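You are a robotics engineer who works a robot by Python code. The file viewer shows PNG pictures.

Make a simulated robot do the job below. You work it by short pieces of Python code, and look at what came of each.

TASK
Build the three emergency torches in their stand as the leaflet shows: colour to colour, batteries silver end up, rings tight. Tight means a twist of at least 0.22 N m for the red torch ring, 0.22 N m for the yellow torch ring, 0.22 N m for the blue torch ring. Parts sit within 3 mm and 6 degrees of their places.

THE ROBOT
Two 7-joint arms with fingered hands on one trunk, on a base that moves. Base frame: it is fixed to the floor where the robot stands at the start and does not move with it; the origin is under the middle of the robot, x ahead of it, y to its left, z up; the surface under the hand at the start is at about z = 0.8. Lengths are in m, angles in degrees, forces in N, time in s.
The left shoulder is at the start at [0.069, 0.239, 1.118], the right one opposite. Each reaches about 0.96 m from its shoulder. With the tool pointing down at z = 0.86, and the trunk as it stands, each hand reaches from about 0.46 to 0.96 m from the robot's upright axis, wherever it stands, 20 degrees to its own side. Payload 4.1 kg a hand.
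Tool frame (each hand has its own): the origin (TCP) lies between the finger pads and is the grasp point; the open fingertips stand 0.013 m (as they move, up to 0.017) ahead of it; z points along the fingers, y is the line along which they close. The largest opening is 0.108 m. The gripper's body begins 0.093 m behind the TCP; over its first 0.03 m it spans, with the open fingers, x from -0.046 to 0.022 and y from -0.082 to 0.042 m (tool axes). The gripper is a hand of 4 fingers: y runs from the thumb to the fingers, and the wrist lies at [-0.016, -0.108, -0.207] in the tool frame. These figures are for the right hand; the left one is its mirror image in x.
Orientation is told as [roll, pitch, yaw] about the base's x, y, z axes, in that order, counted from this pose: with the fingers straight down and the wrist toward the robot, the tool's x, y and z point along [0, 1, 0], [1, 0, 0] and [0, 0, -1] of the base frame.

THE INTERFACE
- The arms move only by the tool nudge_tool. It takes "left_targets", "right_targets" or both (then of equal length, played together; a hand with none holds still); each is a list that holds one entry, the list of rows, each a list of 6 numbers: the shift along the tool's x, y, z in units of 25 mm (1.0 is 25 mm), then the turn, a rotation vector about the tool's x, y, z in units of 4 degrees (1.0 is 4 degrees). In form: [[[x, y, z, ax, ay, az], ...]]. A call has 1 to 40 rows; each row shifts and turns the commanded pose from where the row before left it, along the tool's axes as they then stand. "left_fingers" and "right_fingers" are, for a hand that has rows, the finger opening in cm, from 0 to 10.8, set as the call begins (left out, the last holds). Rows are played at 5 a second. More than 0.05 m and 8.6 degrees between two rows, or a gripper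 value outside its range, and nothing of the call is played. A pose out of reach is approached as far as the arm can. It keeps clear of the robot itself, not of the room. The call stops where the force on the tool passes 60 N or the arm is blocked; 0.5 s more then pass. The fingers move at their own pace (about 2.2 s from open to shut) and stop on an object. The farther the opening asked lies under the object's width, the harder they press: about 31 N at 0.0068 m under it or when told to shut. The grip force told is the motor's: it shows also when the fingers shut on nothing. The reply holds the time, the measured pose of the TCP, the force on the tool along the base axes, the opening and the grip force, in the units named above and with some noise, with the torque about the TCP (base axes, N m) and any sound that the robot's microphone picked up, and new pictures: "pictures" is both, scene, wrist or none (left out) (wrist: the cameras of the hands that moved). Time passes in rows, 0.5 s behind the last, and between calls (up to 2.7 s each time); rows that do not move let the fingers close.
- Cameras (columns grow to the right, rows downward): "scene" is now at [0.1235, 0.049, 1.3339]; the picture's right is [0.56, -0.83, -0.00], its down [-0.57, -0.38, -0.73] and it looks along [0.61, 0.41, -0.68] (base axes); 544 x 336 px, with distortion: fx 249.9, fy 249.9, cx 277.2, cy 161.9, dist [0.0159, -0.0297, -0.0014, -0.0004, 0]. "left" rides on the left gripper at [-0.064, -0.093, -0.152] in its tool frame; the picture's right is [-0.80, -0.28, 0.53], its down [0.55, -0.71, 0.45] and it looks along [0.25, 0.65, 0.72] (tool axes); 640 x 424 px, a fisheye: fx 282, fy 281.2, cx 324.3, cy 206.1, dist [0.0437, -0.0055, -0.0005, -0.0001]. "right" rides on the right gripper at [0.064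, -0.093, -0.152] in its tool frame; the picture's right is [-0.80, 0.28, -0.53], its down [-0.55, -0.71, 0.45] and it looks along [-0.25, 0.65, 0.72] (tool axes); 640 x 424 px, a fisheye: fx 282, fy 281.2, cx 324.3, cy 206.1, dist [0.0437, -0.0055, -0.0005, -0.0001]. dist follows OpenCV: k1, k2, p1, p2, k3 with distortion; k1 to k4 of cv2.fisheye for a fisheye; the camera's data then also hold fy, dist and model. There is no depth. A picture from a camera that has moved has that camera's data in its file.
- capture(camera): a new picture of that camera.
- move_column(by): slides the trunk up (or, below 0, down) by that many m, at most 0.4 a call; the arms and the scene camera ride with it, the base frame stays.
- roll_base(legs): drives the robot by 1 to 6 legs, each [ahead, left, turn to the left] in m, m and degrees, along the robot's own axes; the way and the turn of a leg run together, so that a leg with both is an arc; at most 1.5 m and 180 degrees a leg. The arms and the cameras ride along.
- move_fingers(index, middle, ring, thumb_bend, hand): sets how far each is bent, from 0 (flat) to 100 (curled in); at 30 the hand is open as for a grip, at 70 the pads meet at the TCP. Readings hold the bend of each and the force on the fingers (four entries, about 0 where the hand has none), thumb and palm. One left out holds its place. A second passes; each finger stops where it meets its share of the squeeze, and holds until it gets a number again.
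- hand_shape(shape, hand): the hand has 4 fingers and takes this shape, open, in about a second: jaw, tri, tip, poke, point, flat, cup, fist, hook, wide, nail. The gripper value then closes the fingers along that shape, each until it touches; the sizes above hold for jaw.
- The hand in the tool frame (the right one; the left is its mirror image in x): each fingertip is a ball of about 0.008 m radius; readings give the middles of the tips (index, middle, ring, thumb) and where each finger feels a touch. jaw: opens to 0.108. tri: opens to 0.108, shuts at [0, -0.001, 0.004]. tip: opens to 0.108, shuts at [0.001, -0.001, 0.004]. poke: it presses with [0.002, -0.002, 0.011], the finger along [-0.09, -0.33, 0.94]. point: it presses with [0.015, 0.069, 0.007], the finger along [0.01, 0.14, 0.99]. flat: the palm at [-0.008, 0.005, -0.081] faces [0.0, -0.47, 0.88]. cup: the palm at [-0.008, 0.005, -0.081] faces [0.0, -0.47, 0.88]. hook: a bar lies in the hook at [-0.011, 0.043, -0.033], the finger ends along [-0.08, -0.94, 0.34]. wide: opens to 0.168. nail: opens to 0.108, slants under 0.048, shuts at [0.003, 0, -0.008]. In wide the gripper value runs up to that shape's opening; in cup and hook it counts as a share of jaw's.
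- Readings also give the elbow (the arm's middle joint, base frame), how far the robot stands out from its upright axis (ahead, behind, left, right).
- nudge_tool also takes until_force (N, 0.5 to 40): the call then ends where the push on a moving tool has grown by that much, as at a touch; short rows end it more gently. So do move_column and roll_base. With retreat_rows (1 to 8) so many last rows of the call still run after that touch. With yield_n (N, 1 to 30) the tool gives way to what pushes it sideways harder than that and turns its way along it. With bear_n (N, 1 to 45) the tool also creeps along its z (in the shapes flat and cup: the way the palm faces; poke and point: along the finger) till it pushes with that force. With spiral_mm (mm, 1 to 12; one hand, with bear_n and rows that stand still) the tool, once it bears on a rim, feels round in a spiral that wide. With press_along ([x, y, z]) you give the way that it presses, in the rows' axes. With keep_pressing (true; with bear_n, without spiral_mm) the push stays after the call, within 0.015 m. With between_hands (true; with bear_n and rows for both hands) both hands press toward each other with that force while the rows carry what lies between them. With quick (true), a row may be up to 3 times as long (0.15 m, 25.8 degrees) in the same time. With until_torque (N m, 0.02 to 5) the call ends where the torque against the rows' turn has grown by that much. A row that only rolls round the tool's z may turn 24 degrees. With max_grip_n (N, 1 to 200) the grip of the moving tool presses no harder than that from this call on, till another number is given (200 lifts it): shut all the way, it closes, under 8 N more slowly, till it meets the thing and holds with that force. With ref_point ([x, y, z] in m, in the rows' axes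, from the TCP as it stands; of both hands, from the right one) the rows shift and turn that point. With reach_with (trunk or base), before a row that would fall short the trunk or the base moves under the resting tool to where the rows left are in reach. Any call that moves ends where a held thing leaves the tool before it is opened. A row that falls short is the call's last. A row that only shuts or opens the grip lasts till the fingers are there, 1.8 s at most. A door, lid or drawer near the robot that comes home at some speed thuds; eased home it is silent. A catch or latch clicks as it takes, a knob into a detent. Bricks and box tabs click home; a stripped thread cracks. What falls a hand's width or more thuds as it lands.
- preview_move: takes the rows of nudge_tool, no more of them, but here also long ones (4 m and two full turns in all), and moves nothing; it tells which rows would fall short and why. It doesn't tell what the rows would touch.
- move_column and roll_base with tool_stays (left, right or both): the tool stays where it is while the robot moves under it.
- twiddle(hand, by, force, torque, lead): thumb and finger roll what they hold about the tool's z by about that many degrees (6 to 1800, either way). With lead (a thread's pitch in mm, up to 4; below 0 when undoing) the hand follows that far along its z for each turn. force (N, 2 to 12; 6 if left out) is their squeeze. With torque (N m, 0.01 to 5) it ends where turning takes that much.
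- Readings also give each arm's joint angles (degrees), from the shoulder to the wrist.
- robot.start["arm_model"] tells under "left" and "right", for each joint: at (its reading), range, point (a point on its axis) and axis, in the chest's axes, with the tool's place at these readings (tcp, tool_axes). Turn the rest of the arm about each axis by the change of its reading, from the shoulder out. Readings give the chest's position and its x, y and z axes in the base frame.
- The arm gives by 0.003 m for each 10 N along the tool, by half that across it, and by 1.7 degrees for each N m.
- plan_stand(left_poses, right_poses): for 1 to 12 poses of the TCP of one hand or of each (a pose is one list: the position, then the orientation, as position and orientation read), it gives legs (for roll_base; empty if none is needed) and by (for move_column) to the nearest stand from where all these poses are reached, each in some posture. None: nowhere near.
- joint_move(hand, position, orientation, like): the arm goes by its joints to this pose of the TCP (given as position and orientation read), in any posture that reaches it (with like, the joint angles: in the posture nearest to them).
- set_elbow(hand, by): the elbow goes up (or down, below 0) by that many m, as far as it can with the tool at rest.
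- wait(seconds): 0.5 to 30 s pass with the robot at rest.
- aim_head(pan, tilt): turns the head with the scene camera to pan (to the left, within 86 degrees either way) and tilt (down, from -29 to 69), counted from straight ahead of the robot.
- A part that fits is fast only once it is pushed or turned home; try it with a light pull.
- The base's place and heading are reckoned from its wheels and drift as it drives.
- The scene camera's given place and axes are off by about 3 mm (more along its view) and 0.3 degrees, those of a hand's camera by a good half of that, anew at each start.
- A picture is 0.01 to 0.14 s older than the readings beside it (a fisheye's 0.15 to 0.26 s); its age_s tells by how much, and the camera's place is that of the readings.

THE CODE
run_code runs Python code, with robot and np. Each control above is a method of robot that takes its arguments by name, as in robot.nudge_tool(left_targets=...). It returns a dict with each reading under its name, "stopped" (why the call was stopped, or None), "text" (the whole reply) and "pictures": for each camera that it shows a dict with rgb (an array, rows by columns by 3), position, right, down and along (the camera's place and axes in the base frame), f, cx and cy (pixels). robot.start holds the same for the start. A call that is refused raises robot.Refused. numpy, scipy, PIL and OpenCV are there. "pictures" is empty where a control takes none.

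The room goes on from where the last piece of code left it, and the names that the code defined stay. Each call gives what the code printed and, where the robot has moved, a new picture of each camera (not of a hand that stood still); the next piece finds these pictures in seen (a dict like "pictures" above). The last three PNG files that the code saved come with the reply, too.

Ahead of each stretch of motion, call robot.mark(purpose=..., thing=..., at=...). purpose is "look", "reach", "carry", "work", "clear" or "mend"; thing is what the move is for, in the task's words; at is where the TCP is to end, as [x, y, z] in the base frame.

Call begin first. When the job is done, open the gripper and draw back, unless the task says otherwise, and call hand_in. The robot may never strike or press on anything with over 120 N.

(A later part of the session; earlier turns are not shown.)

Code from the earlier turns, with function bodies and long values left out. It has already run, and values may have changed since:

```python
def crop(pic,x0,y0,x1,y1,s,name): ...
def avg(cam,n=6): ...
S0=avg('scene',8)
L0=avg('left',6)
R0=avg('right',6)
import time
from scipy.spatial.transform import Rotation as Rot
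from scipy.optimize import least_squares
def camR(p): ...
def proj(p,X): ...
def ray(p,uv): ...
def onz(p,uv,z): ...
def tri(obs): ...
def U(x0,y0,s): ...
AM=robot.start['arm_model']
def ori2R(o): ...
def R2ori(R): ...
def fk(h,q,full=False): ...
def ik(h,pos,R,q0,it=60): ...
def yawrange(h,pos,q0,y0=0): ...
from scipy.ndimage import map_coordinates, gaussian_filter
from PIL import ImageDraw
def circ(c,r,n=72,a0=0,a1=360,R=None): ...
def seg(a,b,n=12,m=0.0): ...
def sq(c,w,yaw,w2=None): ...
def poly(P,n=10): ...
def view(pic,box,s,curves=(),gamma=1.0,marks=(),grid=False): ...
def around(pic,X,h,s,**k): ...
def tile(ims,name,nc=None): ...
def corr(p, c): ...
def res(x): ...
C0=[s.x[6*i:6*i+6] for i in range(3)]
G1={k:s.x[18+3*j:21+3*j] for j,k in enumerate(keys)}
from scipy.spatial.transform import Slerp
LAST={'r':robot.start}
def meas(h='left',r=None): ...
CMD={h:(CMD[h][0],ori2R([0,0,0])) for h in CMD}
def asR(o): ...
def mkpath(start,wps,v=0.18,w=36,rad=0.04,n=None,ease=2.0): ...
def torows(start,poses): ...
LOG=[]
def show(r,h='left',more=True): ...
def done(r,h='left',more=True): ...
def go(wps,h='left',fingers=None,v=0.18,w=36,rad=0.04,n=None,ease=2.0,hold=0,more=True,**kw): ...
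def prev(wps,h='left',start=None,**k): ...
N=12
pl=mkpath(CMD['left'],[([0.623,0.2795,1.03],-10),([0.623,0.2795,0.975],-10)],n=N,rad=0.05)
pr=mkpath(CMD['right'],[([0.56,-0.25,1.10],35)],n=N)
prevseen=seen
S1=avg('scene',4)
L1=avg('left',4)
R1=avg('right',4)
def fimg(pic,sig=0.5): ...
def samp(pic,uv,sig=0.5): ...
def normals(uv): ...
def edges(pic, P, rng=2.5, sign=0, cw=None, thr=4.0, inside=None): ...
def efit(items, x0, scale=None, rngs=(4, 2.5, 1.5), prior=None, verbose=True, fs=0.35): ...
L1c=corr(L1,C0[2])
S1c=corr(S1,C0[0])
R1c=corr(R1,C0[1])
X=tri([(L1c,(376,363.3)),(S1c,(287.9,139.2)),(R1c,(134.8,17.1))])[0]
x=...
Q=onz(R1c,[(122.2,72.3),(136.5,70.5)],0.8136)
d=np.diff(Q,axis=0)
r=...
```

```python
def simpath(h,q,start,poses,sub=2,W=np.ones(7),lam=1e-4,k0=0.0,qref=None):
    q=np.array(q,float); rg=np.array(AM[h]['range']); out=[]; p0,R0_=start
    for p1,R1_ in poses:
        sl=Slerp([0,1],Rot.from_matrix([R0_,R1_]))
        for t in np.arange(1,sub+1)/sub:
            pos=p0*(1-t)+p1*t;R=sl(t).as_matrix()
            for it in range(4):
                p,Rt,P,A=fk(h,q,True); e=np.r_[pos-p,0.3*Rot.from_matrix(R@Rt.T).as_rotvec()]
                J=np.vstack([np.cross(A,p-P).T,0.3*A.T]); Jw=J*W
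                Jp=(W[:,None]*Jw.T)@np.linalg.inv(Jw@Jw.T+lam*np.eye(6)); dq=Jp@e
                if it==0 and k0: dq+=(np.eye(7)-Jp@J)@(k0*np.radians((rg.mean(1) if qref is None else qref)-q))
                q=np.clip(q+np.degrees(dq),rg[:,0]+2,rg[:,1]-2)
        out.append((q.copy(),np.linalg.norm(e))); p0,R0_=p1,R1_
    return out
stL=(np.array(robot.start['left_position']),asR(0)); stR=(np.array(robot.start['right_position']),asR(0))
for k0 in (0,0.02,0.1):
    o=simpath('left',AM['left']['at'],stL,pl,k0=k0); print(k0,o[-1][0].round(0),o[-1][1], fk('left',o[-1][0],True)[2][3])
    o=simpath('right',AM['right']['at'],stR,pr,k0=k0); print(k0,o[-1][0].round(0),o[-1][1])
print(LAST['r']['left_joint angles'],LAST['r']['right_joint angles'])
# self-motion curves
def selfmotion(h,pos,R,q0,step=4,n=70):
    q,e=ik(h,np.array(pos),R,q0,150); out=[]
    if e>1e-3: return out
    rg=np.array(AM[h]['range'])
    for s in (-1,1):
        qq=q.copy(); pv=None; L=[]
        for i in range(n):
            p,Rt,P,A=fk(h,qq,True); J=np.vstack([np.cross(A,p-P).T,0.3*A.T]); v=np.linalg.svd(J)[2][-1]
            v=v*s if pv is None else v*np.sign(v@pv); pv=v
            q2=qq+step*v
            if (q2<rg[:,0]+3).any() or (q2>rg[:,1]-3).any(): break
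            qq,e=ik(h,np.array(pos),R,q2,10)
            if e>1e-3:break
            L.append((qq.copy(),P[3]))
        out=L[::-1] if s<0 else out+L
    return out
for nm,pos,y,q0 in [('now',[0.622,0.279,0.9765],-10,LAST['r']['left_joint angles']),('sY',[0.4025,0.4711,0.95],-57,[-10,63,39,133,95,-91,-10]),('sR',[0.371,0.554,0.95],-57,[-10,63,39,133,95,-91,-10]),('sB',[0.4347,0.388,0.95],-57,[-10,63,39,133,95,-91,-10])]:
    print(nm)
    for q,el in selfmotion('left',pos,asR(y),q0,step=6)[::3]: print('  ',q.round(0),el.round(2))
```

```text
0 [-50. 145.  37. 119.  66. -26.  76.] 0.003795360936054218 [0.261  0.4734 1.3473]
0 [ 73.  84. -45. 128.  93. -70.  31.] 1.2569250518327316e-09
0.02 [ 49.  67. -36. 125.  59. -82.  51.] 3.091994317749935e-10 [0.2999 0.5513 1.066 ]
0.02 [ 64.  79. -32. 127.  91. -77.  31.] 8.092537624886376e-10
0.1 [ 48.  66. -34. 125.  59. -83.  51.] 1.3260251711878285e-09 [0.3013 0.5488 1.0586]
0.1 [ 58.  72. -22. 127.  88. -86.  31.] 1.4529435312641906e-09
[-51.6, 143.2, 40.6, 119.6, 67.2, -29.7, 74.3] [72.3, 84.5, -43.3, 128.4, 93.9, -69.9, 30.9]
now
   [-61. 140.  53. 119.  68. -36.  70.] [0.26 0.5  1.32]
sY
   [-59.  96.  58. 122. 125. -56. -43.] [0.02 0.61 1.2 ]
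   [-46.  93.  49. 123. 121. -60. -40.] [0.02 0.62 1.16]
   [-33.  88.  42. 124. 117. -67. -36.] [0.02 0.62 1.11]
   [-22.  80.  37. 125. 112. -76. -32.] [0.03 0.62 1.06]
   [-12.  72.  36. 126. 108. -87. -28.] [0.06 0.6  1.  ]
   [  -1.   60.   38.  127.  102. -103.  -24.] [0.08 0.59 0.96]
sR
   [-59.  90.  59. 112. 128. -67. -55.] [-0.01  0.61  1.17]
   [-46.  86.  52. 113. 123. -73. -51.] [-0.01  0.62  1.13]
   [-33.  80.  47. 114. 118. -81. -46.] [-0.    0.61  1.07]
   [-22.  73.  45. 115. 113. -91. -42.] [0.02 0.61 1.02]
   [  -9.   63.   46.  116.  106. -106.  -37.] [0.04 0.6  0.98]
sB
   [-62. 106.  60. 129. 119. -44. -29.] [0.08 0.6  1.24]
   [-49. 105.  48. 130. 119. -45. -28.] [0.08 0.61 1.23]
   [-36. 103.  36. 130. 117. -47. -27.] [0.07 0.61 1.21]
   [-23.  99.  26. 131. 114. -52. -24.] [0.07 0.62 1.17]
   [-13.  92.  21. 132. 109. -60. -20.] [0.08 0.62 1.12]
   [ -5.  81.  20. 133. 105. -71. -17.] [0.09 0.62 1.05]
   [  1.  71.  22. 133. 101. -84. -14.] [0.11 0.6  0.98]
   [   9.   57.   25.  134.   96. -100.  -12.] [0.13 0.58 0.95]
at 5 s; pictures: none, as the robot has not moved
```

```python
def simseq(q,start,legs,pr=True):
    for nm,wps in legs:
        poses=mkpath(start,wps,v=0.24,w=40)
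        o=simpath('left',q,start,poses,sub=1); q=o[-1][0]; start=poses[-1]
        Q=np.array([a for a,b in o]); rg=np.array(AM['left']['range']); mg=np.minimum(Q-rg[:,0],rg[:,1]-Q).min(0)
        if pr: print('%-8s'%nm,q.round(0),'err %.4f'%max(b for a,b in o),'margin j%d %.0f'%(mg.argmin()+1,mg.min()),'elbow',fk('left',q,True)[2][3].round(2))
    return q,start
def leg(a,b,ya,yb,zh=1.02): return [([a[0],a[1],zh],ya),([b[0],b[1],zh],yb),(list(b),yb)]
sY,sR,sB=[np.r_[G1[k][:2],0.94] for k in ('sY','sR','sB')]
Yp=np.array([0.558,0.3005,0.93])
q,st=simseq(LAST['r']['left_joint angles'],CMD['left'],[('ypre',[([0.558,0.3005,0.975],-10),(Yp,-10)]),('sY',leg(Yp,sY,-10,-82)),('up',[([sY[0],sY[1],1.0],-82)])])
sm=selfmotion('left',st[0],st[1],q,step=6)
for qq,el in sm[::2]: print('  ',qq.round(0),el.round(2))
def job(q,st,yst=-57,pr=True):
    legs=[];cur=st[0];cy=-82
    seq=[('btop',.93,-30,sB,-60),('rtop',.93,-50,sR,-44)]+[('bat%d'%i,.855,-30,s,yst) for i,s in zip([1,2,3,4,5,6],[sR,sY,sB,sR,sY,sB])]+[(k,.825,-30,s,yst) for k,s in zip(['ref1','ref2','ref3','lens1','lens2','lens3','ringR','ringY','ringB'],[sR,sY,sB]*3)]
    for k,z,y,s,ys in seq:
        b=np.r_[G1[k][:2],z]
        if k in('bat1','lens1','bat2','ringY'): y=-50
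        legs+=[(k,leg(cur,b,cy,y)),('  stand',leg(b,s,y,ys))];cur=s;cy=ys
    return simseq(q,st,legs,pr)
qq=[a for a,el in sm if el[2]<1.03][0]; print(qq)
job(qq,st)
```

```text
ypre     [-58. 134.  39. 129.  48. -33.  84.] err 0.0000 margin j2 4 elbow [0.23 0.53 1.31]
sY       [-27.  99.  29. 115. 133. -72. -67.] err 0.0000 margin j1 11 elbow [0.07 0.62 1.19]
up       [-27.  98.  39. 113. 136. -80. -62.] err 0.0000 margin j5 28 elbow [0.06 0.62 1.19]
   [-62. 104.  67. 111. 141. -74. -69.] [0.06 0.61 1.23]
   [-54. 103.  60. 111. 140. -75. -67.] [0.06 0.61 1.22]
   [-45. 102.  52. 112. 139. -76. -66.] [0.06 0.61 1.21]
   [-36. 101.  45. 112. 138. -78. -64.] [0.06 0.62 1.2 ]
   [-22.  96.  36. 113. 134. -82. -60.] [0.06 0.62 1.19]
   [-14.  92.  32. 114. 131. -86. -56.] [0.07 0.62 1.16]
   [ -7.  86.  31. 115. 128. -91. -52.] [0.07 0.62 1.13]
   [ -1.  80.  31. 116. 125. -98. -48.] [0.09 0.62 1.09]
   [   4.   74.   32.  116.  122. -105.  -44.] [0.1  0.62 1.05]
[   6.401    70.3369   32.3798  116.5908  120.4751 -108.4028  -41.7368]
btop     [ 73.  26. -39.  53.  60. -68.   2.] err 0.0000 margin j6 6 elbow [0.46 0.3  1.06]
  stand  [  2.  68.  21. 133. 100. -87. -18.] err 0.0000 margin j4 11 elbow [0.11 0.6  0.98]
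rtop     [ 66.  35. -37.  74.  72. -74. -10.] err 0.0000 margin j4 12 elbow [0.44 0.37 1.04]
  stand  [-19.  65.  47. 121. 102. -92. -29.] err 0.0000 margin j6 20 elbow [0.   0.59 0.98]
bat1     [ 24.  75. -27. 132.  74. -59.   6.] err 0.0000 margin j4 10 elbow [0.19 0.6  1.03]
  stand  [-23.  73.  44. 115. 112. -89. -43.] err 0.0002 margin j4 10 elbow [0.   0.61 1.04]
bat2     [ 42.  60. -41. 119.  69. -64.  10.] err 0.0079 margin j4 18 elbow [0.3  0.53 1.  ]
  stand  [ 19. 125. -36. 122. 154. -40. -69.] err 0.0042 margin j5 6 elbow [0.07 0.56 1.33]
bat3     [-64. 145.  47.  88. 127. -11.  -2.] err 0.1981 margin j1 2 elbow [0.29 0.48 1.3 ]
  stand  [-59. 107.  55. 129. 119. -43. -30.] err 0.1877 margin j1 2 elbow [0.08 0.6  1.24]
bat4     [-64. 145.  51.  92. 136. -14. -10.] err 0.5726 margin j1 2 elbow [0.29 0.48 1.3 ]
  stand  [-53.  89.  54. 113. 126. -68. -54.] err 0.5618 margin j1 2 elbow [-0.01  0.61  1.17]
bat5     [-64. 145.  52. 110.  36. -24.  97.] err 0.2681 margin j1 2 elbow [0.29 0.48 1.31]
  stand  [-64.  97.  60. 122. 126. -53. -45.] err 0.2547 margin j1 2 elbow [0.02 0.61 1.21]
bat6     [-64. 145.  54. 120.  30. -32. 106.] err 0.2563 margin j1 2 elbow [0.29 0.48 1.31]
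  stand  [-64. 107.  60. 129. 119. -42. -30.] err 0.2438 margin j1 2 elbow [0.08 0.6  1.24]
ref1     [-64. 145.  50. 103.  31. -17.  98.] err 0.3174 margin j1 2 elbow [0.29 0.48 1.3 ]
  stand  [-64.  92.  61. 112. 130. -64. -58.] err 0.2981 margin j1 2 elbow [-0.01  0.61  1.2 ]
ref2     [-64. 145.  53.  76. 126.  -9.   4.] err 0.3740 margin j1 2 elbow [0.29 0.48 1.31]
  stand  [-59.  97.  57. 122. 124. -54. -44.] err 0.3705 margin j1 2 elbow [0.02 0.61 1.21]
ref3     [-64. 145.  63.  57. 152. -20. -27.] err 0.3318 margin j1 2 elbow [0.29 0.48 1.31]
  stand  [-52. 106.  49. 130. 118. -43. -29.] err 0.3117 margin j1 2 elbow [0.08 0.61 1.23]
lens1    [-64. 142.  45. 122.  32.  -8.  64.] err 0.1513 margin j1 2 elbow [0.28 0.5  1.3 ]
  stand  [  6. 131. -59. 107.   5.  50.  58.] err 0.1048 margin j1 2 elbow [0.08 0.55 1.35]
lens2    [-64. 145.  35.  84.  28.  13.  89.] err 0.2211 margin j1 2 elbow [0.29 0.49 1.3 ]
  stand  [ 24. 123. -60. 114. -17.  42.  85.] err 0.1928 margin j1 2 elbow [0.06 0.57 1.31]
lens3    [ 62.  43. -43.  35. -92.  57. 142.] err 0.0392 margin j7 19 elbow [0.41 0.42 1.04]
  stand  [-25. 106.  10. 112. -48.  45. 123.] err 0.0003 margin j7 16 elbow [0.09 0.61 1.22]
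ringR    [-64. 145.  43.  86. -13.   5. 137.] err 0.2634 margin j1 2 elbow [0.29 0.49 1.3 ]
  stand  [-43.  87.  36.  94. -53.  73. 106.] err 0.2444 margin j1 2 elbow [-0.01  0.62  1.14]
ringY    [-64. 145.  47. 100. -22.   5. 128.] err 0.2153 margin j1 2 elbow [0.29 0.48 1.3 ]
  stand  [-37.  92.  29. 104. -54.  62. 117.] err 0.1953 margin j1 2 elbow [0.03 0.62 1.15]
ringB    [-64. 145.  27.  70.  43.  26.  82.] err 0.2983 margin j1 2 elbow [0.28 0.49 1.3 ]
  stand  [ -6.  90.   6. 111. -65.  61. 136.] err 0.2820 margin j1 2 elbow [0.09 0.62 1.12]
at 5 s; pictures: none, as the robot has not moved
```

```python
def _prep(h):
    m=AM[h]; Ps=np.array(m['point']); As=np.array(m['axis']); As/=np.linalg.norm(As,axis=1)[:,None]
    K=np.array([[[0,-a[2],a[1]],[a[2],0,-a[0]],[-a[1],a[0],0]] for a in As]); u,s_,vt=np.linalg.svd(np.array(m['tool_axes']).T)
    return Ps,As,K,K@K,np.array(m['at']),np.array(m['tcp']),u@vt,np.array(m['range'])
PR={h:_prep(h) for h in ('left','right')}; I3=np.eye(3)
def fkc(h,q):
    Ps,As,K,K2,at,tcp,TA,rg=PR[h]; a=np.radians(q-at); Ri=I3+np.sin(a)[:,None,None]*K+(1-np.cos(a))[:,None,None]*K2
    R=I3;t=np.zeros(3);P=np.empty((7,3));A=np.empty((7,3))
    for i in range(7):
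        P[i]=R@Ps[i]+t;A[i]=R@As[i]; R=R@Ri[i]; t=P[i]-R@Ps[i]
    return R@tcp+t,R@TA,P,A
def stepik(h,q,pos,R,its=3):
    rg=PR[h][7]
    for it in range(its):
        p,Rt,P,A=fkc(h,q); D=R@Rt.T; e=np.r_[pos-p,0.15*np.array([D[2,1]-D[1,2],D[0,2]-D[2,0],D[1,0]-D[0,1]])]
        d=p-P; J=np.vstack([A[:,1]*d[:,2]-A[:,2]*d[:,1],A[:,2]*d[:,0]-A[:,0]*d[:,2],A[:,0]*d[:,1]-A[:,1]*d[:,0],0.3*A.T])
        dq=np.degrees(J.T@np.linalg.solve(J@J.T+1e-4*np.eye(6),e)); m=np.abs(dq).max()
        if m>20:dq*=20/m
        q=np.clip(q+dq,rg[:,0]+2,rg[:,1]-2)
    return q,np.linalg.norm(e),P
def Rz(a): a=np.radians(a); return np.array([[np.cos(a),-np.sin(a),0],[np.sin(a),np.cos(a),0],[0,0,1]])
TY=21.1
def tab2b(u,v): return Rz(TY)@np.array([v,-u,0])
def chestof(u,v,phi,dz): 
    Rb=Rz(TY+phi); return tab2b(u,v)+Rb@np.array([0.008,0.002,1.1145+dz]),Rb
def simc(q,poses,ch):
    c,Rb=ch; Q=[];E=[];EL=[]
    for p,R in poses:
        q,e,P=stepik('left',q,Rb.T@(p-c),Rb.T@R); Q.append(q);E.append(e);EL.append(Rb@P[3]+c)
    return np.array(Q),np.array(E),np.array(EL)
def jobposes(yst,ypk):
    cur=np.r_[sY[:2],1.0];st=(cur,asR(yst));cy=yst;out=[st]
    seq=[('btop',.93,sB),('rtop',.93,sR)]+[('bat%d'%i,.855,s) for i,s in zip([1,2,3,4,5,6],[sR,sY,sB,sR,sY,sB])]+[(k,.825,s) for k,s in zip(['ref1','ref2','ref3','lens1','lens2','lens3','ringR','ringY','ringB'],[sR,sY,sB]*3)]
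    for k,z,s in seq:
        b=np.r_[G1[k][:2],z]
        for wps in (leg(cur,b,cy,ypk,1.0),leg(b,s,ypk,yst,1.0)):
            ps=mkpath(st,wps,v=0.24,w=40,ease=0.01); out+=ps; st=ps[-1]
        cur=s;cy=yst
    return out
JP={(a,b):jobposes(a,b) for a,b in [(-20,-10),(-45,-15)]}
rgL=PR['left'][7]
def evalc(c,key,pr=False):
    ch=chestof(*c); ps=JP[key]
    q=np.array([30,55,0,120,80,-85,0.])
    for i in range(12): q,e,P=stepik('left',q,ch[1].T@(ps[0][0]-ch[0]),ch[1].T@ps[0][1])
    Q,E,EL=simc(q,ps,ch); mg=np.minimum(Q-rgL[:,0],rgL[:,1]-Q).min(0)
    return E.max(),mg,Q[:,1].max(),Q[:,3].min(),EL[:,2].min()
t0=time.time(); RES=[]
for u in (0.1,0.17):
  for v in (0.0,0.04):
    for phi in (0,15):
      for dz in (-0.06,0,0.1):
        for key in JP:
            e,mg,q2,q4,ez=evalc((u,v,phi,dz),key); RES.append((u,v,phi,dz,key,e,mg,q2,q4,ez))
for x in RES:
    if x[5]<0.004: print(x[:5],'%.4f'%x[5],x[6].round(0),'q2max %.0f q4min %.0f elz %.2f'%x[7:])
print(time.time()-t0)
```

```text
(0.1, 0.04, 0, -0.06, (-45, -15)) 0.0006 [ 78.  35.  78.   7.  31.  13. 102.] q2max 102 q4min 40 elz 0.93
(0.1, 0.04, 0, 0, (-45, -15)) 0.0005 [ 78.  33.  76.   5.  32.  18. 105.] q2max 101 q4min 39 elz 0.94
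(0.17, 0.04, 0, -0.06, (-45, -15)) 0.0002 [ 82.  42.  82.   7.  29.  10. 106.] q2max 103 q4min 49 elz 0.95
(0.17, 0.04, 0, 0, (-45, -15)) 0.0002 [ 78.  40.  80.   5.  29.  15. 106.] q2max 103 q4min 49 elz 0.96
(0.17, 0.04, 0, 0.1, (-20, -10)) 0.0003 [ 61.  36.  79.   2.  42.  21. 111.] q2max 103 q4min 39 elz 0.98
(0.17, 0.04, 0, 0.1, (-45, -15)) 0.0003 [ 73.  36.  80.   5.  32.  22. 101.] q2max 99 q4min 34 elz 0.98
15.439274549484253
at 5 s; pictures: none, as the robot has not moved
```

```python
def jobposes2(yst,yf,yn):
    cur=np.r_[sY[:2],1.0];st=(cur,asR(yst));cy=yst;out=[st]
    seq=[('btop',.93,sB),('rtop',.93,sR)]+[('bat%d'%i,.855,s) for i,s in zip([1,2,3,4,5,6],[sR,sY,sB,sR,sY,sB])]+[(k,.825,s) for k,s in zip(['ref1','ref2','ref3','lens1','lens2','lens3','ringR','ringY','ringB'],[sR,sY,sB]*3)]
    for k,z,s in seq:
        b=np.r_[G1[k][:2],z]; vv=b[:2]@Rz(TY)[:2,0]; ypk=yn if vv<0.7 else yf
        for wps in (leg(cur,b,cy,ypk,1.0),leg(b,s,ypk,yst,1.0)):
            ps=mkpath(st,wps,v=0.24,w=40,ease=0.01); out+=ps; st=ps[-1]
        cur=s;cy=yst
    return out
JP={k:jobposes2(*k) for k in [(-35,-20,-40),(-25,-10,-30)]}
def turnrange(c,pos,y0):
    ch=chestof(*c); q=np.array([30,55,0,120,80,-85,0.])
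    for i in range(15): q,e,P=stepik('left',q,ch[1].T@(pos-ch[0]),ch[1].T@asR(y0))
    out=[]
    for s in (1,-1):
        qq=q.copy();y=y0
        while abs(y-y0)<200:
            qq,e,P=stepik('left',qq,ch[1].T@(pos-ch[0]),ch[1].T@asR(y+6*s))
            if e>0.001:break
            y+=6*s
        out.append(y)
    return out
t0=time.time()
for u in (0.15,0.2):
  for v in (0.0,0.025):
    for phi in (0,8):
      for dz in (-0.05,0):
        for key in JP:
            c=(u,v,phi,dz);e,mg,q2,q4,ez=evalc(c,key)
            if e<0.004: print(c,key,'%.4f'%e,mg.round(0),'q2max %.0f q4min %.0f elz %.2f'%(q2,q4,ez),[turnrange(c,s,-35) for s in (sR,sB)])
print(time.time()-t0)
```

```text
(0.15, 0.025, 0, -0.05) (-35, -20, -40) 0.0012 [ 77.  37.  91.  13.  38.  15. 126.] q2max 98 q4min 26 elz 0.92 [[73, -59], [37, -77]]
(0.15, 0.025, 0, -0.05) (-25, -10, -30) 0.0008 [ 72.  38.  87.  10.  37.  18. 126.] q2max 105 q4min 40 elz 0.93 [[73, -59], [37, -77]]
(0.15, 0.025, 0, 0) (-35, -20, -40) 0.0007 [ 77.  34.  90.  11.  39.  19. 124.] q2max 97 q4min 24 elz 0.94 [[73, -65], [37, -89]]
(0.15, 0.025, 0, 0) (-25, -10, -30) 0.0005 [ 70.  37.  86.   8.  40.  22. 128.] q2max 102 q4min 39 elz 0.95 [[73, -65], [37, -89]]
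(0.2, 0.025, 0, -0.05) (-35, -20, -40) 0.0007 [ 80.  43.  94.  14.  38.  13. 119.] q2max 99 q4min 35 elz 0.93 [[85, -53], [49, -77]]
(0.2, 0.025, 0, -0.05) (-25, -10, -30) 0.0011 [ 75.  42.  91.  10.  36.  17. 126.] q2max 105 q4min 46 elz 0.94 [[85, -53], [49, -77]]
(0.2, 0.025, 0, 0) (-35, -20, -40) 0.0006 [ 77.  41.  93.  12.  38.  17. 116.] q2max 99 q4min 34 elz 0.95 [[79, -59], [49, -83]]
(0.2, 0.025, 0, 0) (-25, -10, -30) 0.0005 [ 72.  42.  89.   8.  38.  21. 125.] q2max 104 q4min 44 elz 0.96 [[79, -59], [49, -83]]
10.997498035430908
at 5 s; pictures: none, as the robot has not moved
```

```python
for p,n in ((S0,'scene'),(S1,'scene'),(R0,'right'),(R1,'right'),(L0,'left'),(L1,'left')): p['cam']=n
CAL={'scene':C0[0].copy(),'right':C0[1].copy(),'left':C0[2].copy()}
def cc(p): 
    fimg(p); return corr(p,CAL[p['cam']])
def fitcirc(p,c,r,rngs=(5,2.5,1.5),**o):
    z=c[2]; x=efit([(p,lambda x:circ([x[0],x[1],z],x[2],48),dict(inside=lambda x:[x[0],x[1],z],**o))],[c[0],c[1],r],rngs=rngs,verbose=False,prior=lambda x:[(x[2]-r)/0.0005])
    e,n,ok=efit.E[0]; d=np.abs(((proj(p,circ([x[0],x[1],z],x[2],48))-e)*n).sum(1))
    return np.array([x[0],x[1],z]),x[2],np.mean(ok&(d<0.5))
G1['ytop2']=np.array([0.557,0.301,0.9405])
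spec={'top':(0.018,dict(sign=1)),'bat':(0.0128,dict(sign=-1)),'len':(0.0175,dict(sign=-1)),'rin':(0.0138,dict(sign=1))}
def kind(k): return 'top' if 'top' in k else k[:3]
vis={'S0':['ytop','bat1','bat2','bat3','bat4','bat5','bat6','lens1','lens3','rtop'],
'R0':['ytop','rtop','btop','bat2','bat3','bat4','bat5','bat6','lens1','lens2','lens3','ringY','ringR','ringB'],
'L0':['ytop','rtop','btop','bat1','bat2','bat3','bat4','bat5','bat6','lens1','lens2','lens3','ringY','ringB'],
'S1':['ytop2','bat1','bat2','bat3','bat4','bat5','bat6','lens1','lens2','lens3','rtop'],
'R1':['ytop2','rtop','btop','bat1','bat2','bat3','bat5','bat6','lens1','lens2','ringY','ringR'],
'L1':['ytop2','rtop','bat1','bat2','bat4','bat5','bat6','lens1','ringY','ringR']}
PIC=dict(S0=S0,R0=R0,L0=L0,S1=S1,R1=R1,L1=L1)
OBS=[];ims=[]
for pn,ks in vis.items():
    p=cc(PIC[pn])
    for k in ks:
        r0,o=spec[kind(k)]; o=dict(o)
        if kind(k)=='rin': o=dict(cw={'Y':[.5,.5,-.6],'R':[1,-.4,-.4],'B':[-.5,.2,.8]}[k[-1]],sign=1)
        c,r_,q_=fitcirc(p,G1[k],r0,rngs=(4,2.5,1.5) if pn in('L1','R1') else (2,1.5),**o)
        OBS.append((pn,k,proj(p,c)[0],r_,q_))
        im=around(p,c,18,4,curves=[circ(c,r_,24)],gamma=0.7); ImageDraw.Draw(im).text((2,2),'%s %s %.1f %.2f'%(pn,k,r_*1e3,q_)); ims.append(im)
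tile(ims,'a.png',11)
```

```text
at 5 s; pictures: a.png
```

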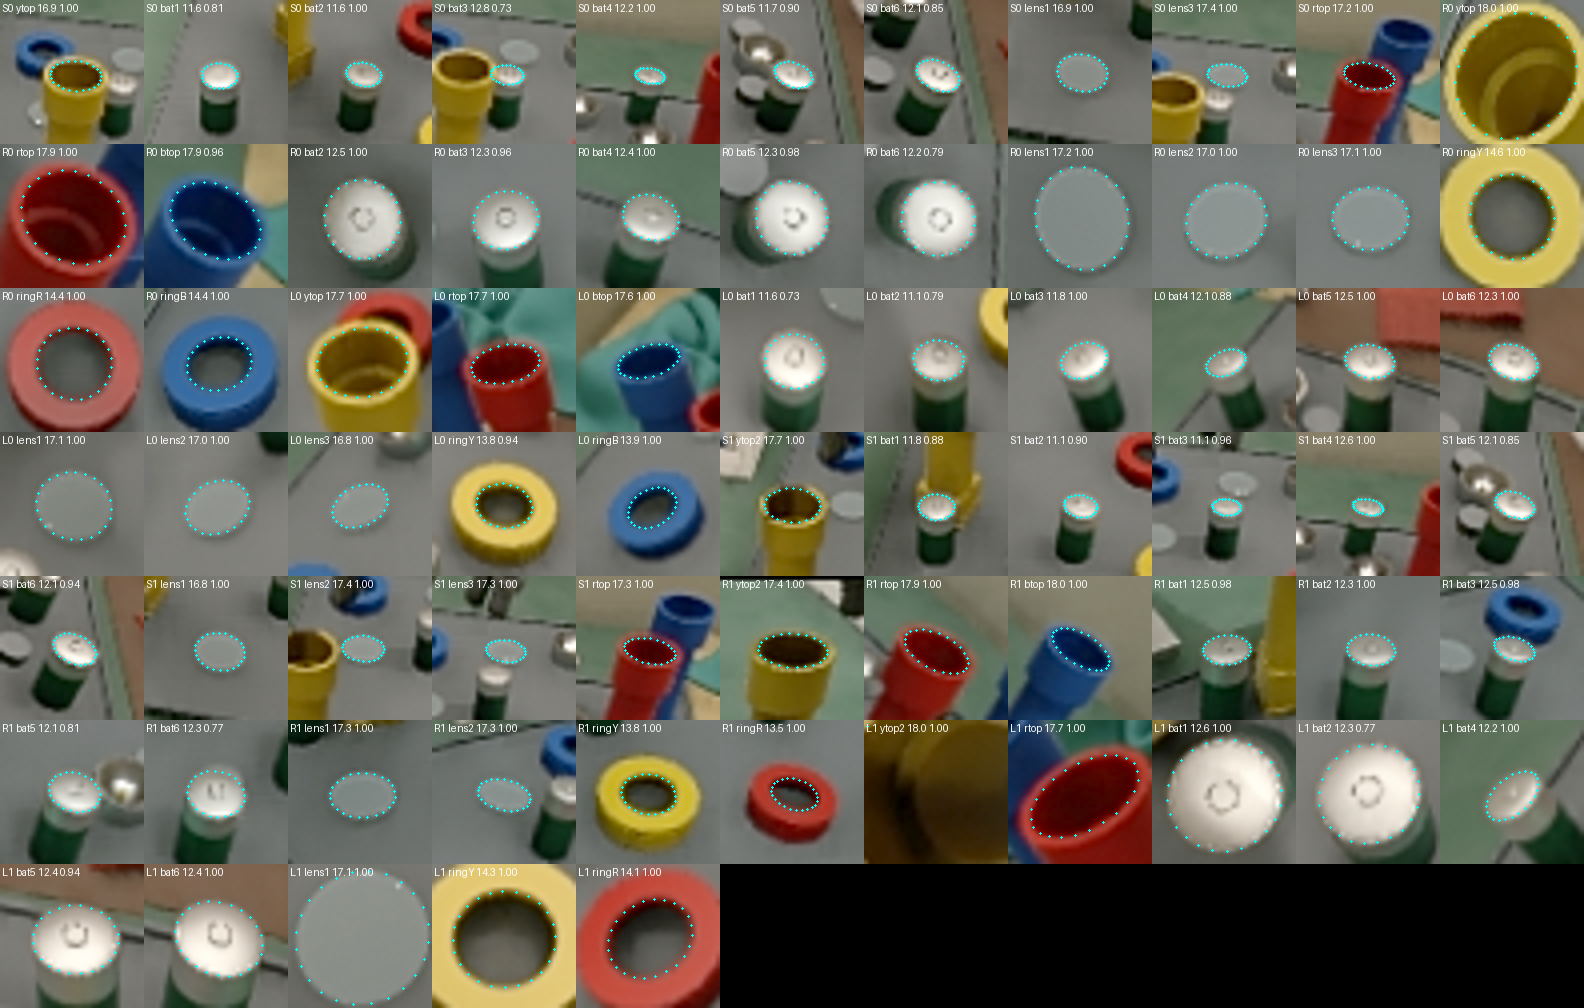

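```python
def BA(OBS,G,groups,sp=0.0003,sa=0.05,verbose=True):
    ks=sorted({o[1] for o in OBS}); pn=sorted({o[0] for o in OBS}); cn=['scene','right','left']
    byp={n:[o for o in OBS if o[0]==n] for n in pn}
    idx={n:np.array([ks.index(o[1]) for o in byp[n]]) for n in pn}; uv={n:np.array([o[2] for o in byp[n]]) for n in pn}
    sg={n:np.array([0.45 if o[1][:3]=='bat' else 0.25 for o in byp[n]])[:,None] for n in pn}
    o1=18;o2=18+6*len(pn)
    def res(x):
        X=x[o2:].reshape(-1,3); r=[]
        for i,n in enumerate(pn):
            p=PIC[n]; j=cn.index(p['cam']); d=x[o1+6*i:o1+6*i+6]
            r.append(((proj(corr(p,x[6*j:6*j+6]+d),X[idx[n]])-uv[n])/sg[n]).ravel())
        for i,n in enumerate(pn): d=x[o1+6*i:o1+6*i+6]; r.append(np.r_[d[:3]/sp,d[3:]/np.radians(sa)])
        for i,(a,b) in enumerate([(0.003,0.3),(0.0018,0.18),(0.0018,0.18)]): r.append(np.r_[x[6*i:6*i+3]/a,x[6*i+3:6*i+6]/np.radians(b)])
        for g in groups:
            z=np.array([X[ks.index(k),2] for k in ks if g(k)])
            if len(z)>1: r.append((z-z.mean())/0.0001)
        return np.concatenate(r)
    x0=np.r_[np.concatenate([CAL[c] for c in cn]),np.zeros(6*len(pn)),np.concatenate([G[k] for k in ks])]
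    s=least_squares(res,x0,loss='soft_l1',x_scale=1e-3); x=s.x
    cov=np.linalg.pinv(s.jac.T@s.jac); sd=np.sqrt(np.diag(cov))
    for j,c in enumerate(cn):
        CAL[c]=x[6*j:6*j+6]
        if verbose: print(c,(x[6*j:6*j+3]*1e3).round(2),np.degrees(x[6*j+3:6*j+6]).round(3),'sd',(sd[6*j:6*j+3]*1e3).round(2),np.degrees(sd[6*j+3:6*j+6]).round(3))
    a=0
    for i,n in enumerate(pn):
        m=2*len(byp[n]); d=x[o1+6*i:o1+6*i+6]; PIC[n]['own']=d
        if verbose: print('  ',n,'rms %.2f'%np.sqrt(np.mean(s.fun[a:a+m]**2)),(d[:3]*1e3).round(2),np.degrees(d[3:]).round(3))
        a+=m
    for j,k in enumerate(ks):
        G[k]=x[o2+3*j:o2+3*j+3]
        if verbose: print(k,G[k],(sd[o2+3*j:o2+3*j+3]*1e3).round(1))
GR=[lambda k:'top' in k,lambda k:k[:3]=='bat',lambda k:k[:3]=='len',lambda k:k[:3]=='rin']
BA(OBS,G1,GR)
```

```text
scene [ 0.13  1.85 -1.18] [ 0.03  -0.124 -0.074] sd [2.   2.11 1.83] [0.136 0.147 0.123]
right [2.29 1.7  0.21] [ 0.087 -0.245  0.069] sd [1.6  1.51 1.27] [0.086 0.14  0.1  ]
left [-2.27  1.11  0.33] [ 0.273  0.024 -0.03 ] sd [1.59 1.58 1.25] [0.116 0.099 0.095]
   L0 rms 0.37 [ 0.02 -0.04  0.03] [ 0.005 -0.004 -0.003]
   L1 rms 0.32 [-0.06  0.07 -0.02] [0.007 0.006 0.001]
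   R0 rms 0.19 [ 0.05  0.   -0.05] [-0.    -0.003 -0.008]
   R1 rms 0.37 [-0.01  0.03  0.05] [ 0.006 -0.008  0.014]
   S0 rms 0.29 [-0.02  0.   -0.01] [ 0.     0.    -0.003]
   S1 rms 0.42 [ 0.02  0.01 -0.  ] [ 0.    -0.003  0.001]
bat1 [0.518  0.289  0.8561] [1.4 1.5 1.8]
bat2 [0.6093 0.2098 0.8561] [1.3 1.4 1.8]
bat3 [0.7419 0.2928 0.8561] [1.5 1.5 1.8]
bat4 [0.8911 0.224  0.8561] [1.7 1.5 1.8]
bat5 [0.6644 0.0578 0.8561] [1.2 1.3 1.8]
bat6 [0.6022 0.0232 0.8561] [1.2 1.3 1.8]
btop [0.8779 0.1402 0.9391] [1.4 1.3 1.7]
lens1 [0.5439 0.2272 0.8132] [1.3 1.4 1.9]
lens2 [0.7257 0.3458 0.8131] [1.5 1.5 1.9]
lens3 [0.8355 0.3229 0.8132] [1.6 1.5 1.9]
ringB [0.7905 0.3873 0.824 ] [1.6 1.6 1.8]
ringR [0.725  0.2006 0.824 ] [1.3 1.4 1.8]
ringY [0.6177 0.1384 0.824 ] [1.2 1.3 1.8]
rtop [0.801  0.145  0.9391] [1.3 1.3 1.7]
ytop [0.6246 0.2789 0.9391] [1.3 1.4 1.7]
ytop2 [0.5583 0.3027 0.9391] [1.3 1.5 1.7]
at 5 s; pictures: none, as the robot has not moved
```

```python
robot.mark(purpose='reach',thing='yellow torch body',at=[0.5583,0.3027,0.930])
r=go([([0.5585,0.3029,0.977],-10),([0.5585,0.3029,0.929],-10)],rad=0.015,v=0.12)
L2=avg('left',3);L2['cam']='left'
view(L2,(270,170,480,360),6,curves=[circ(G1['ytop2'],0.018),circ(G1['ytop2'],0.0213)],grid=True,gamma=0.7).save('a.png')
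```

```text
t=6.7 stop=None pos=[0.5577, 0.304, 0.9299] ori=[0.0, 0.1, -9.8] F=[-0.4, 0.6, 1.4] T=[-0.02, 0.0, -0.01] w=0.065 gf=0.0
   ff [0.0, 0.0, 0.0, 0.0, 0.0, 0.0] tips [[-0.0093, 0.039, 0.0045], [0.0092, 0.0398, 0.005], [0.027, -0.0081, -0.0603], [0.0043, -0.039, 0.003]] q [-56.0, 133.8, 38.0, 129.9, 48.0, -32.8, 84.2]
   extra {"left joints allow a turn about the tool's z of": [30.0, -60.0]}
   rows 7 err mm [-0.8  1.1  0.9] deg [0.02 0.1  0.2 ]
at 7 s; pictures: scene, left, a.png
```

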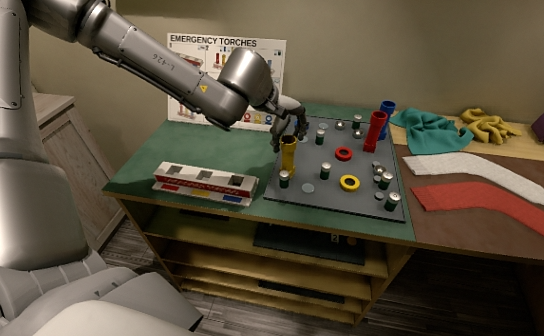

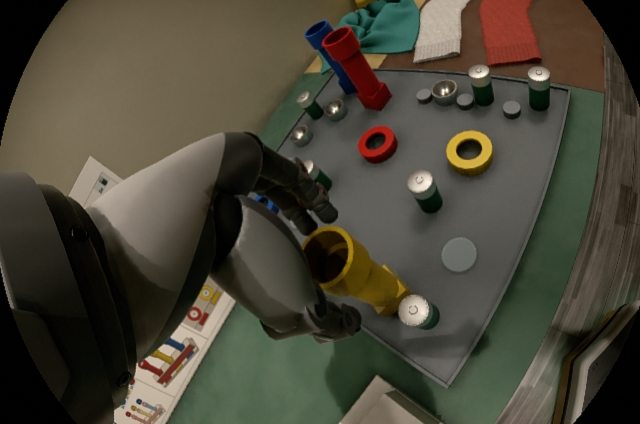

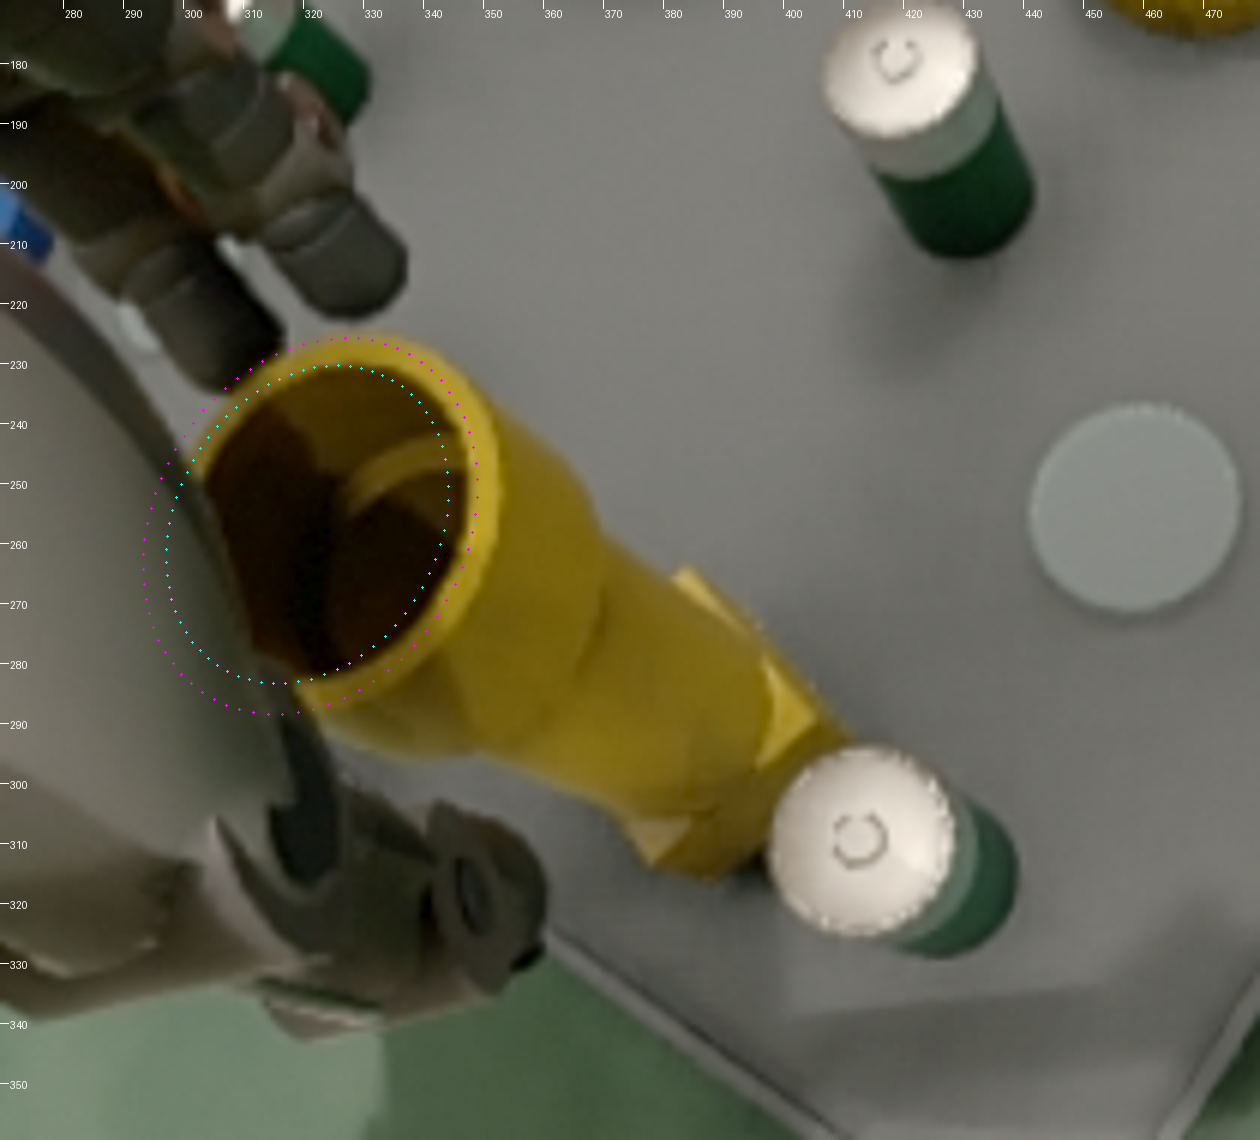

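```python
spec={'top':(0.018,dict(sign=1)),'bat':(0.0125,dict(sign=-1)),'len':(0.0171,dict(sign=-1)),'rin':(0.0142,dict(sign=1))}
def cc(p,own=True):
    fimg(p); return corr(p,CAL[p['cam']]+(p.get('own',0) if own else 0))
def addpic(pn,pic,ks,G=None,rngs=(3,2,1.5),qmin=0.6):
    G=G if G is not None else G1
    PIC[pn]=pic;p=cc(pic);ims=[]
    for k in ks:
        r0,o=spec[kind(k)]; o=dict(o)
        if kind(k)=='rin': o=dict(cw={'Y':[.5,.5,-.6],'R':[1,-.4,-.4],'B':[-.5,.2,.8]}[k[-1]],sign=1)
        c,r_,q_=fitcirc(p,G[k],r0,rngs=rngs,**o)
        if q_>qmin: OBS.append((pn,k,proj(p,c)[0],r_,q_))
        im=around(p,c,36,2.5,curves=[circ(c,r_,24)],gamma=0.7); ImageDraw.Draw(im).text((2,2),'%s %s %.1f %.2f'%(pn,k,r_*1e3,q_)); ims.append(im)
    return ims
ims=addpic('L2',L2,['ytop2','rtop','bat1','bat2','bat5','bat6','lens1','ringY','ringR'])
tile(ims,'a.png',5)
BA(OBS,G1,GR)
def tipsB(r,h='left'):
    p,R=meas(h,r); return np.array(r[h+'_fingertips'])@R.T+p
def ball(pic,c,r=0.008):
    d=c-pic['position'];d/=np.linalg.norm(d);a=np.cross(d,[0,0,1]);a/=np.linalg.norm(a);return circ(c,r,30,R=np.stack([a,np.cross(d,a),d],1))
p=cc(L2);T=tipsB(LAST['r'])
view(p,(270,170,400,350),7,curves=[ball(p,T[0]),ball(p,T[1]),ball(p,T[3]),circ(G1['ytop2'],0.018)],grid=True,gamma=0.6).save('b.png')
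pp,RR=meas();print(RR.T@(G1['ytop2']-pp))
for P_,r_ in ((L0,robot.start),(L1,LOG[1]),(L2,LOG[2])):
    pp,RR=meas('left',r_);print(RR.T@(P_['position']-pp),(camR(P_)@RR).round(4).tolist())
```

```text
scene [-0.38  1.87 -1.36] [ 0.044 -0.11  -0.101] sd [1.95 2.1  1.84] [0.135 0.143 0.124]
right [2.13 1.72 0.44] [ 0.101 -0.193  0.043] sd [1.52 1.52 1.29] [0.086 0.133 0.098]
left [-2.71  0.81  0.31] [ 0.343  0.023 -0.097] sd [1.6  1.47 1.25] [0.104 0.093 0.093]
   L0 rms 0.38 [-0.    0.01  0.01] [ 0.005 -0.003 -0.002]
   L1 rms 0.71 [-0.06  0.33 -0.1 ] [ 0.029 -0.015 -0.007]
   L2 rms 0.39 [ 0.02 -0.31  0.09] [-0.019  0.02   0.002]
   R0 rms 0.20 [ 0.03  0.01 -0.04] [ 0.003  0.002 -0.008]
   R1 rms 0.35 [0.01 0.03 0.05] [ 0.004 -0.012  0.011]
   S0 rms 0.31 [-0.02  0.01 -0.01] [ 0.001 -0.001 -0.003]
   S1 rms 0.32 [ 0.01  0.01 -0.01] [-0.    -0.002  0.   ]
bat1 [0.5179 0.2896 0.8557] [1.3 1.4 1.7]
bat2 [0.6091 0.2103 0.8557] [1.3 1.3 1.7]
bat3 [0.7417 0.2934 0.8557] [1.5 1.5 1.7]
bat4 [0.8909 0.2245 0.8557] [1.6 1.4 1.7]
bat5 [0.6642 0.0582 0.8557] [1.2 1.3 1.7]
bat6 [0.602  0.0236 0.8557] [1.1 1.3 1.7]
btop [0.8779 0.1406 0.9385] [1.3 1.3 1.7]
lens1 [0.5436 0.2278 0.8126] [1.3 1.4 1.8]
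lens2 [0.7256 0.3464 0.8126] [1.5 1.5 1.8]
lens3 [0.8354 0.3235 0.8126] [1.6 1.5 1.8]
ringB [0.7904 0.3879 0.8236] [1.5 1.5 1.8]
ringR [0.7249 0.2011 0.8236] [1.3 1.3 1.8]
ringY [0.6175 0.1389 0.8236] [1.2 1.3 1.8]
rtop [0.8011 0.1454 0.9385] [1.2 1.3 1.7]
ytop [0.6246 0.2795 0.9385] [1.3 1.4 1.7]
ytop2 [0.5582 0.304  0.9385] [1.3 1.4 1.7]
[ 0.0001  0.0005 -0.0086]
[-0.0648 -0.0925 -0.1515] [[-0.7974, -0.2831, 0.533], [0.5499, -0.7047, 0.4484], [0.2487, 0.6506, 0.7176]]
[-0.0647 -0.093  -0.1512] [[-0.7968, -0.285, 0.5328], [0.5514, -0.7035, 0.4483], [0.2471, 0.651, 0.7177]]
[-0.0658 -0.094  -0.1508] [[-0.7967, -0.2849, 0.533], [0.5512, -0.7041, 0.4476], [0.2478, 0.6505, 0.718]]
at 7 s; pictures: a.png, b.png
```

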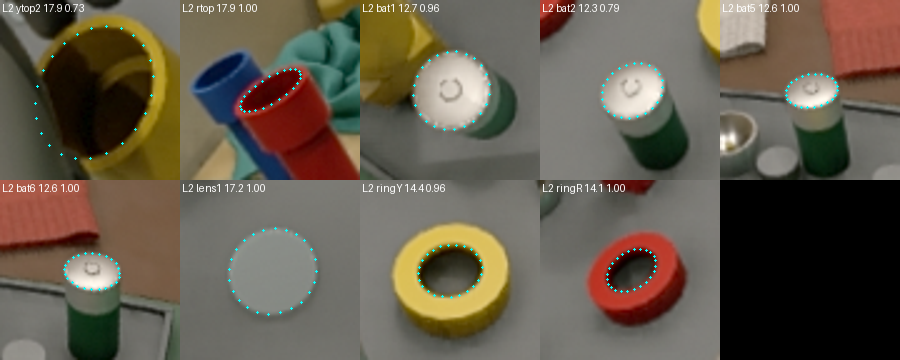

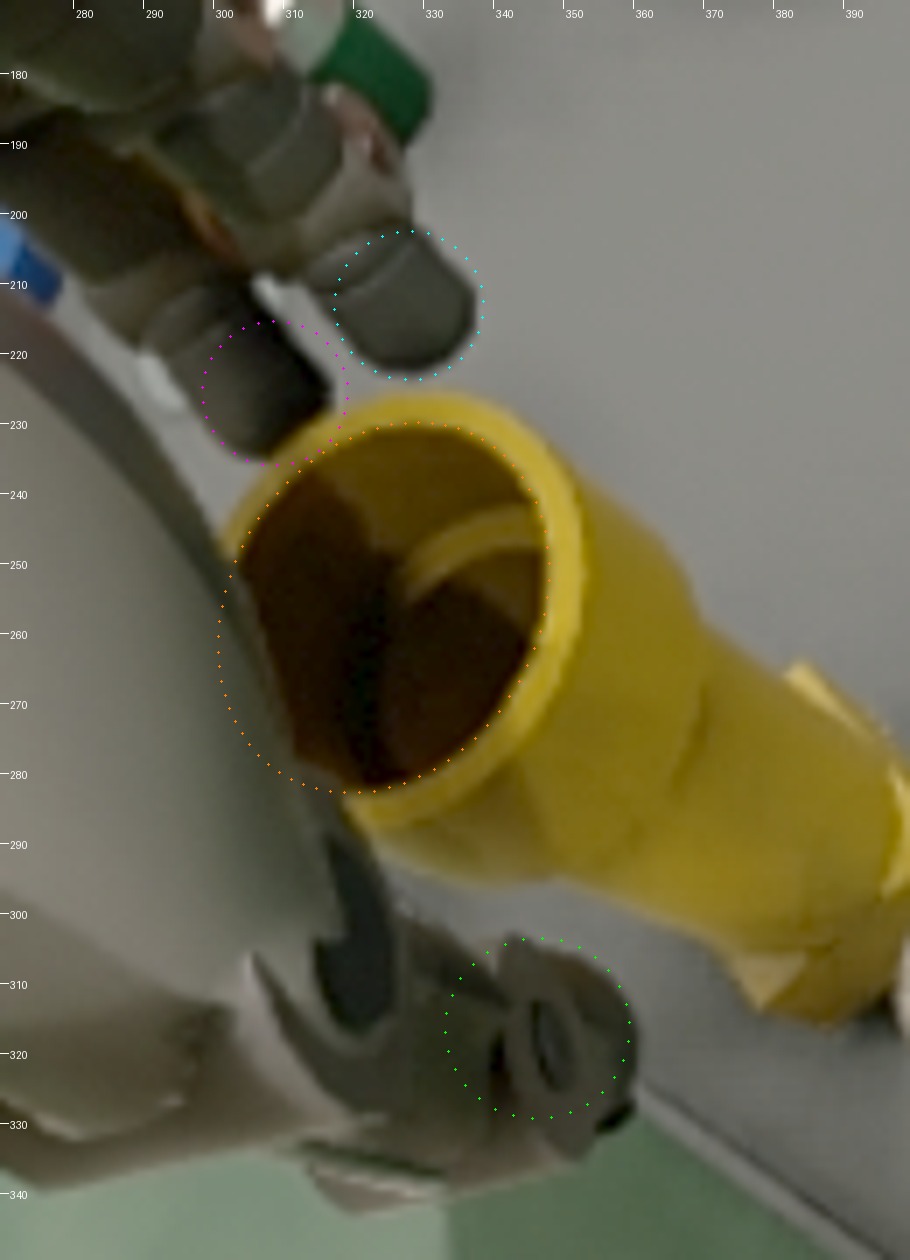

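```python
for i in range(3):
    r=robot.capture(camera='left'); p=r['pictures']['left']; print(r.get('time'),p['position'],p['age_s'],r.get('left_position'),list(r.keys())[:6])
print(L2['position'],seen['left']['position'],seen['left']['age_s'])
L2b=avg('left',3);L2b['cam']='left'
for P_ in (L2,L2b):
    p=cc(P_,False); print([fitcirc(p,G1[k],spec[kind(k)][0],**spec[kind(k)][1])[0][:2].round(4).tolist() for k in ('ytop2','lens1','rtop')])
```

```text
None [0.4541 0.2551 1.0809] 0.207 None ['stopped', 'text', 'taken', 'pictures']
None [0.4541 0.2551 1.0809] 0.207 None ['stopped', 'text', 'taken', 'pictures']
None [0.4541 0.2551 1.0809] 0.207 None ['stopped', 'text', 'taken', 'pictures']
[0.4541 0.2551 1.0809] [0.4541 0.2551 1.0809] 0.207
[[0.5577, 0.3043], [0.5431, 0.228], [0.7996, 0.1459]]
[[0.5577, 0.3043], [0.5432, 0.228], [0.7996, 0.1459]]
at 7 s; pictures: none, as the robot has not moved
```

```python
def still(n=1,h='left',fingers=None,more=True,**kw):
    a={h+'_targets':[[[0]*6]*n]}
    if fingers is not None: a[h+'_fingers']=fingers
    return done(robot.nudge_tool(**a,**kw),h,more)
r=still(1,fingers=0,max_grip_n=14)
print(r['text'])
L3=avg('left',3);L3['cam']='left';p=cc(L3);T=tipsB(r)
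view(p,(270,170,440,350),6,curves=[ball(p,T[0]),ball(p,T[1]),ball(p,T[3]),circ(G1['ytop2'],0.018)],grid=True,gamma=0.6).save('b.png')
```

```text
t=8.8 stop=None pos=[0.5577, 0.3039, 0.9299] ori=[0.0, 0.1, -9.8] F=[-0.5, 0.0, -0.2] T=[0.01, 0.0, 0.0] w=0.0348 gf=13.9
   ff [7.0, 6.6, 0.0, 0.0, 12.7, 0.0] tips [[-0.0093, 0.0244, 0.0033], [0.0094, 0.0237, 0.0041], [0.027, -0.0079, -0.0656], [0.0024, -0.0272, 0.0027]] q [-56.0, 133.8, 38.0, 129.9, 47.9, -32.8, 84.2]
   extra {'left_mean force': [-0.07, -0.12, 0.13], 'left_touch': [[-0.0065, 0.0192, 0.0045], [0.0067, 0.0187, 0.0043], None, [0.002, -0.0201, 0.0029]], 'right_mean force': [0.12, -0.11, -0.01], "left joints allow a turn about the tool's z of": [30.0, -60.0]}
time: 8.8
left_position: [0.5577, 0.3039, 0.9299]
left_orientation: [0.0, 0.1, -9.8]
left_force: [-0.5, 0.0, -0.2]
left_mean force: [-0.07, -0.12, 0.13]
left_wrist_torque: [0.01, 0.0, 0.0]
left_grip_width: 0.0348
left_gripper_force: 13.9
left_shape: tri
left_bend: [58.0, 58.0, 99.0, 56.0]
left_finger forces: [7.0, 6.6, 0.0, 0.0, 12.7, 0.0]
left_fingertips: [[-0.0093, 0.0244, 0.0033], [0.0094, 0.0237, 0.0041], [0.027, -0.0079, -0.0656], [0.0024, -0.0272, 0.0027]]
left_touch: [[-0.0065, 0.0192, 0.0045], [0.0067, 0.0187, 0.0043], -, [0.002, -0.0201, 0.0029]]
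left_joint angles: [-56.0, 133.8, 38.0, 129.9, 47.9, -32.8, 84.2]
left_elbow: [0.2207, 0.5299, 1.3075]
right_position: [0.5582, -0.2517, 1.1016]
right_orientation: [0.1, 0.0, 35.0]
right_force: [0.4, -0.5, 0.8]
right_mean force: [0.12, -0.11, -0.01]
right_wrist_torque: [0.0, -0.02, -0.01]
right_grip_width: 0.1078
right_gripper_force: 0.0
right_shape: jaw
right_bend: [30.0, 30.0, 30.0, 30.0]
right_finger forces: [0.1, 0.1, 0.0, 0.0, 0.1, 0.0]
right_fingertips: [[0.0084, 0.0605, 0.0044], [-0.0102, 0.062, 0.0041], [-0.0283, 0.0619, -0.0001], [-0.0068, -0.0606, 0.0014]]
right_joint angles: [72.3, 84.5, -43.3, 128.2, 94.0, -70.0, 30.8]
right_elbow: [0.2579, -0.5718, 1.2045]
left joints allow a turn about the tool's z of: [30.0, -60.0]
trunk travel left (down, up): [-0.625, 0.315]
robot x, y, heading: [-0.0042, 0.0006, -0.1]
stands out: [0.641, 0.289, 0.615, 0.642]
chest position: [0.0046, 0.0007, 1.1181]
chest axes: [[1.0, 0.0, -0.0033], [0.0, 1.0, 0.0], [0.0033, 0.0, 1.0]]
head pan, tilt: [33.8, 42.9]
at 9 s; pictures: scene, left, b.png
```

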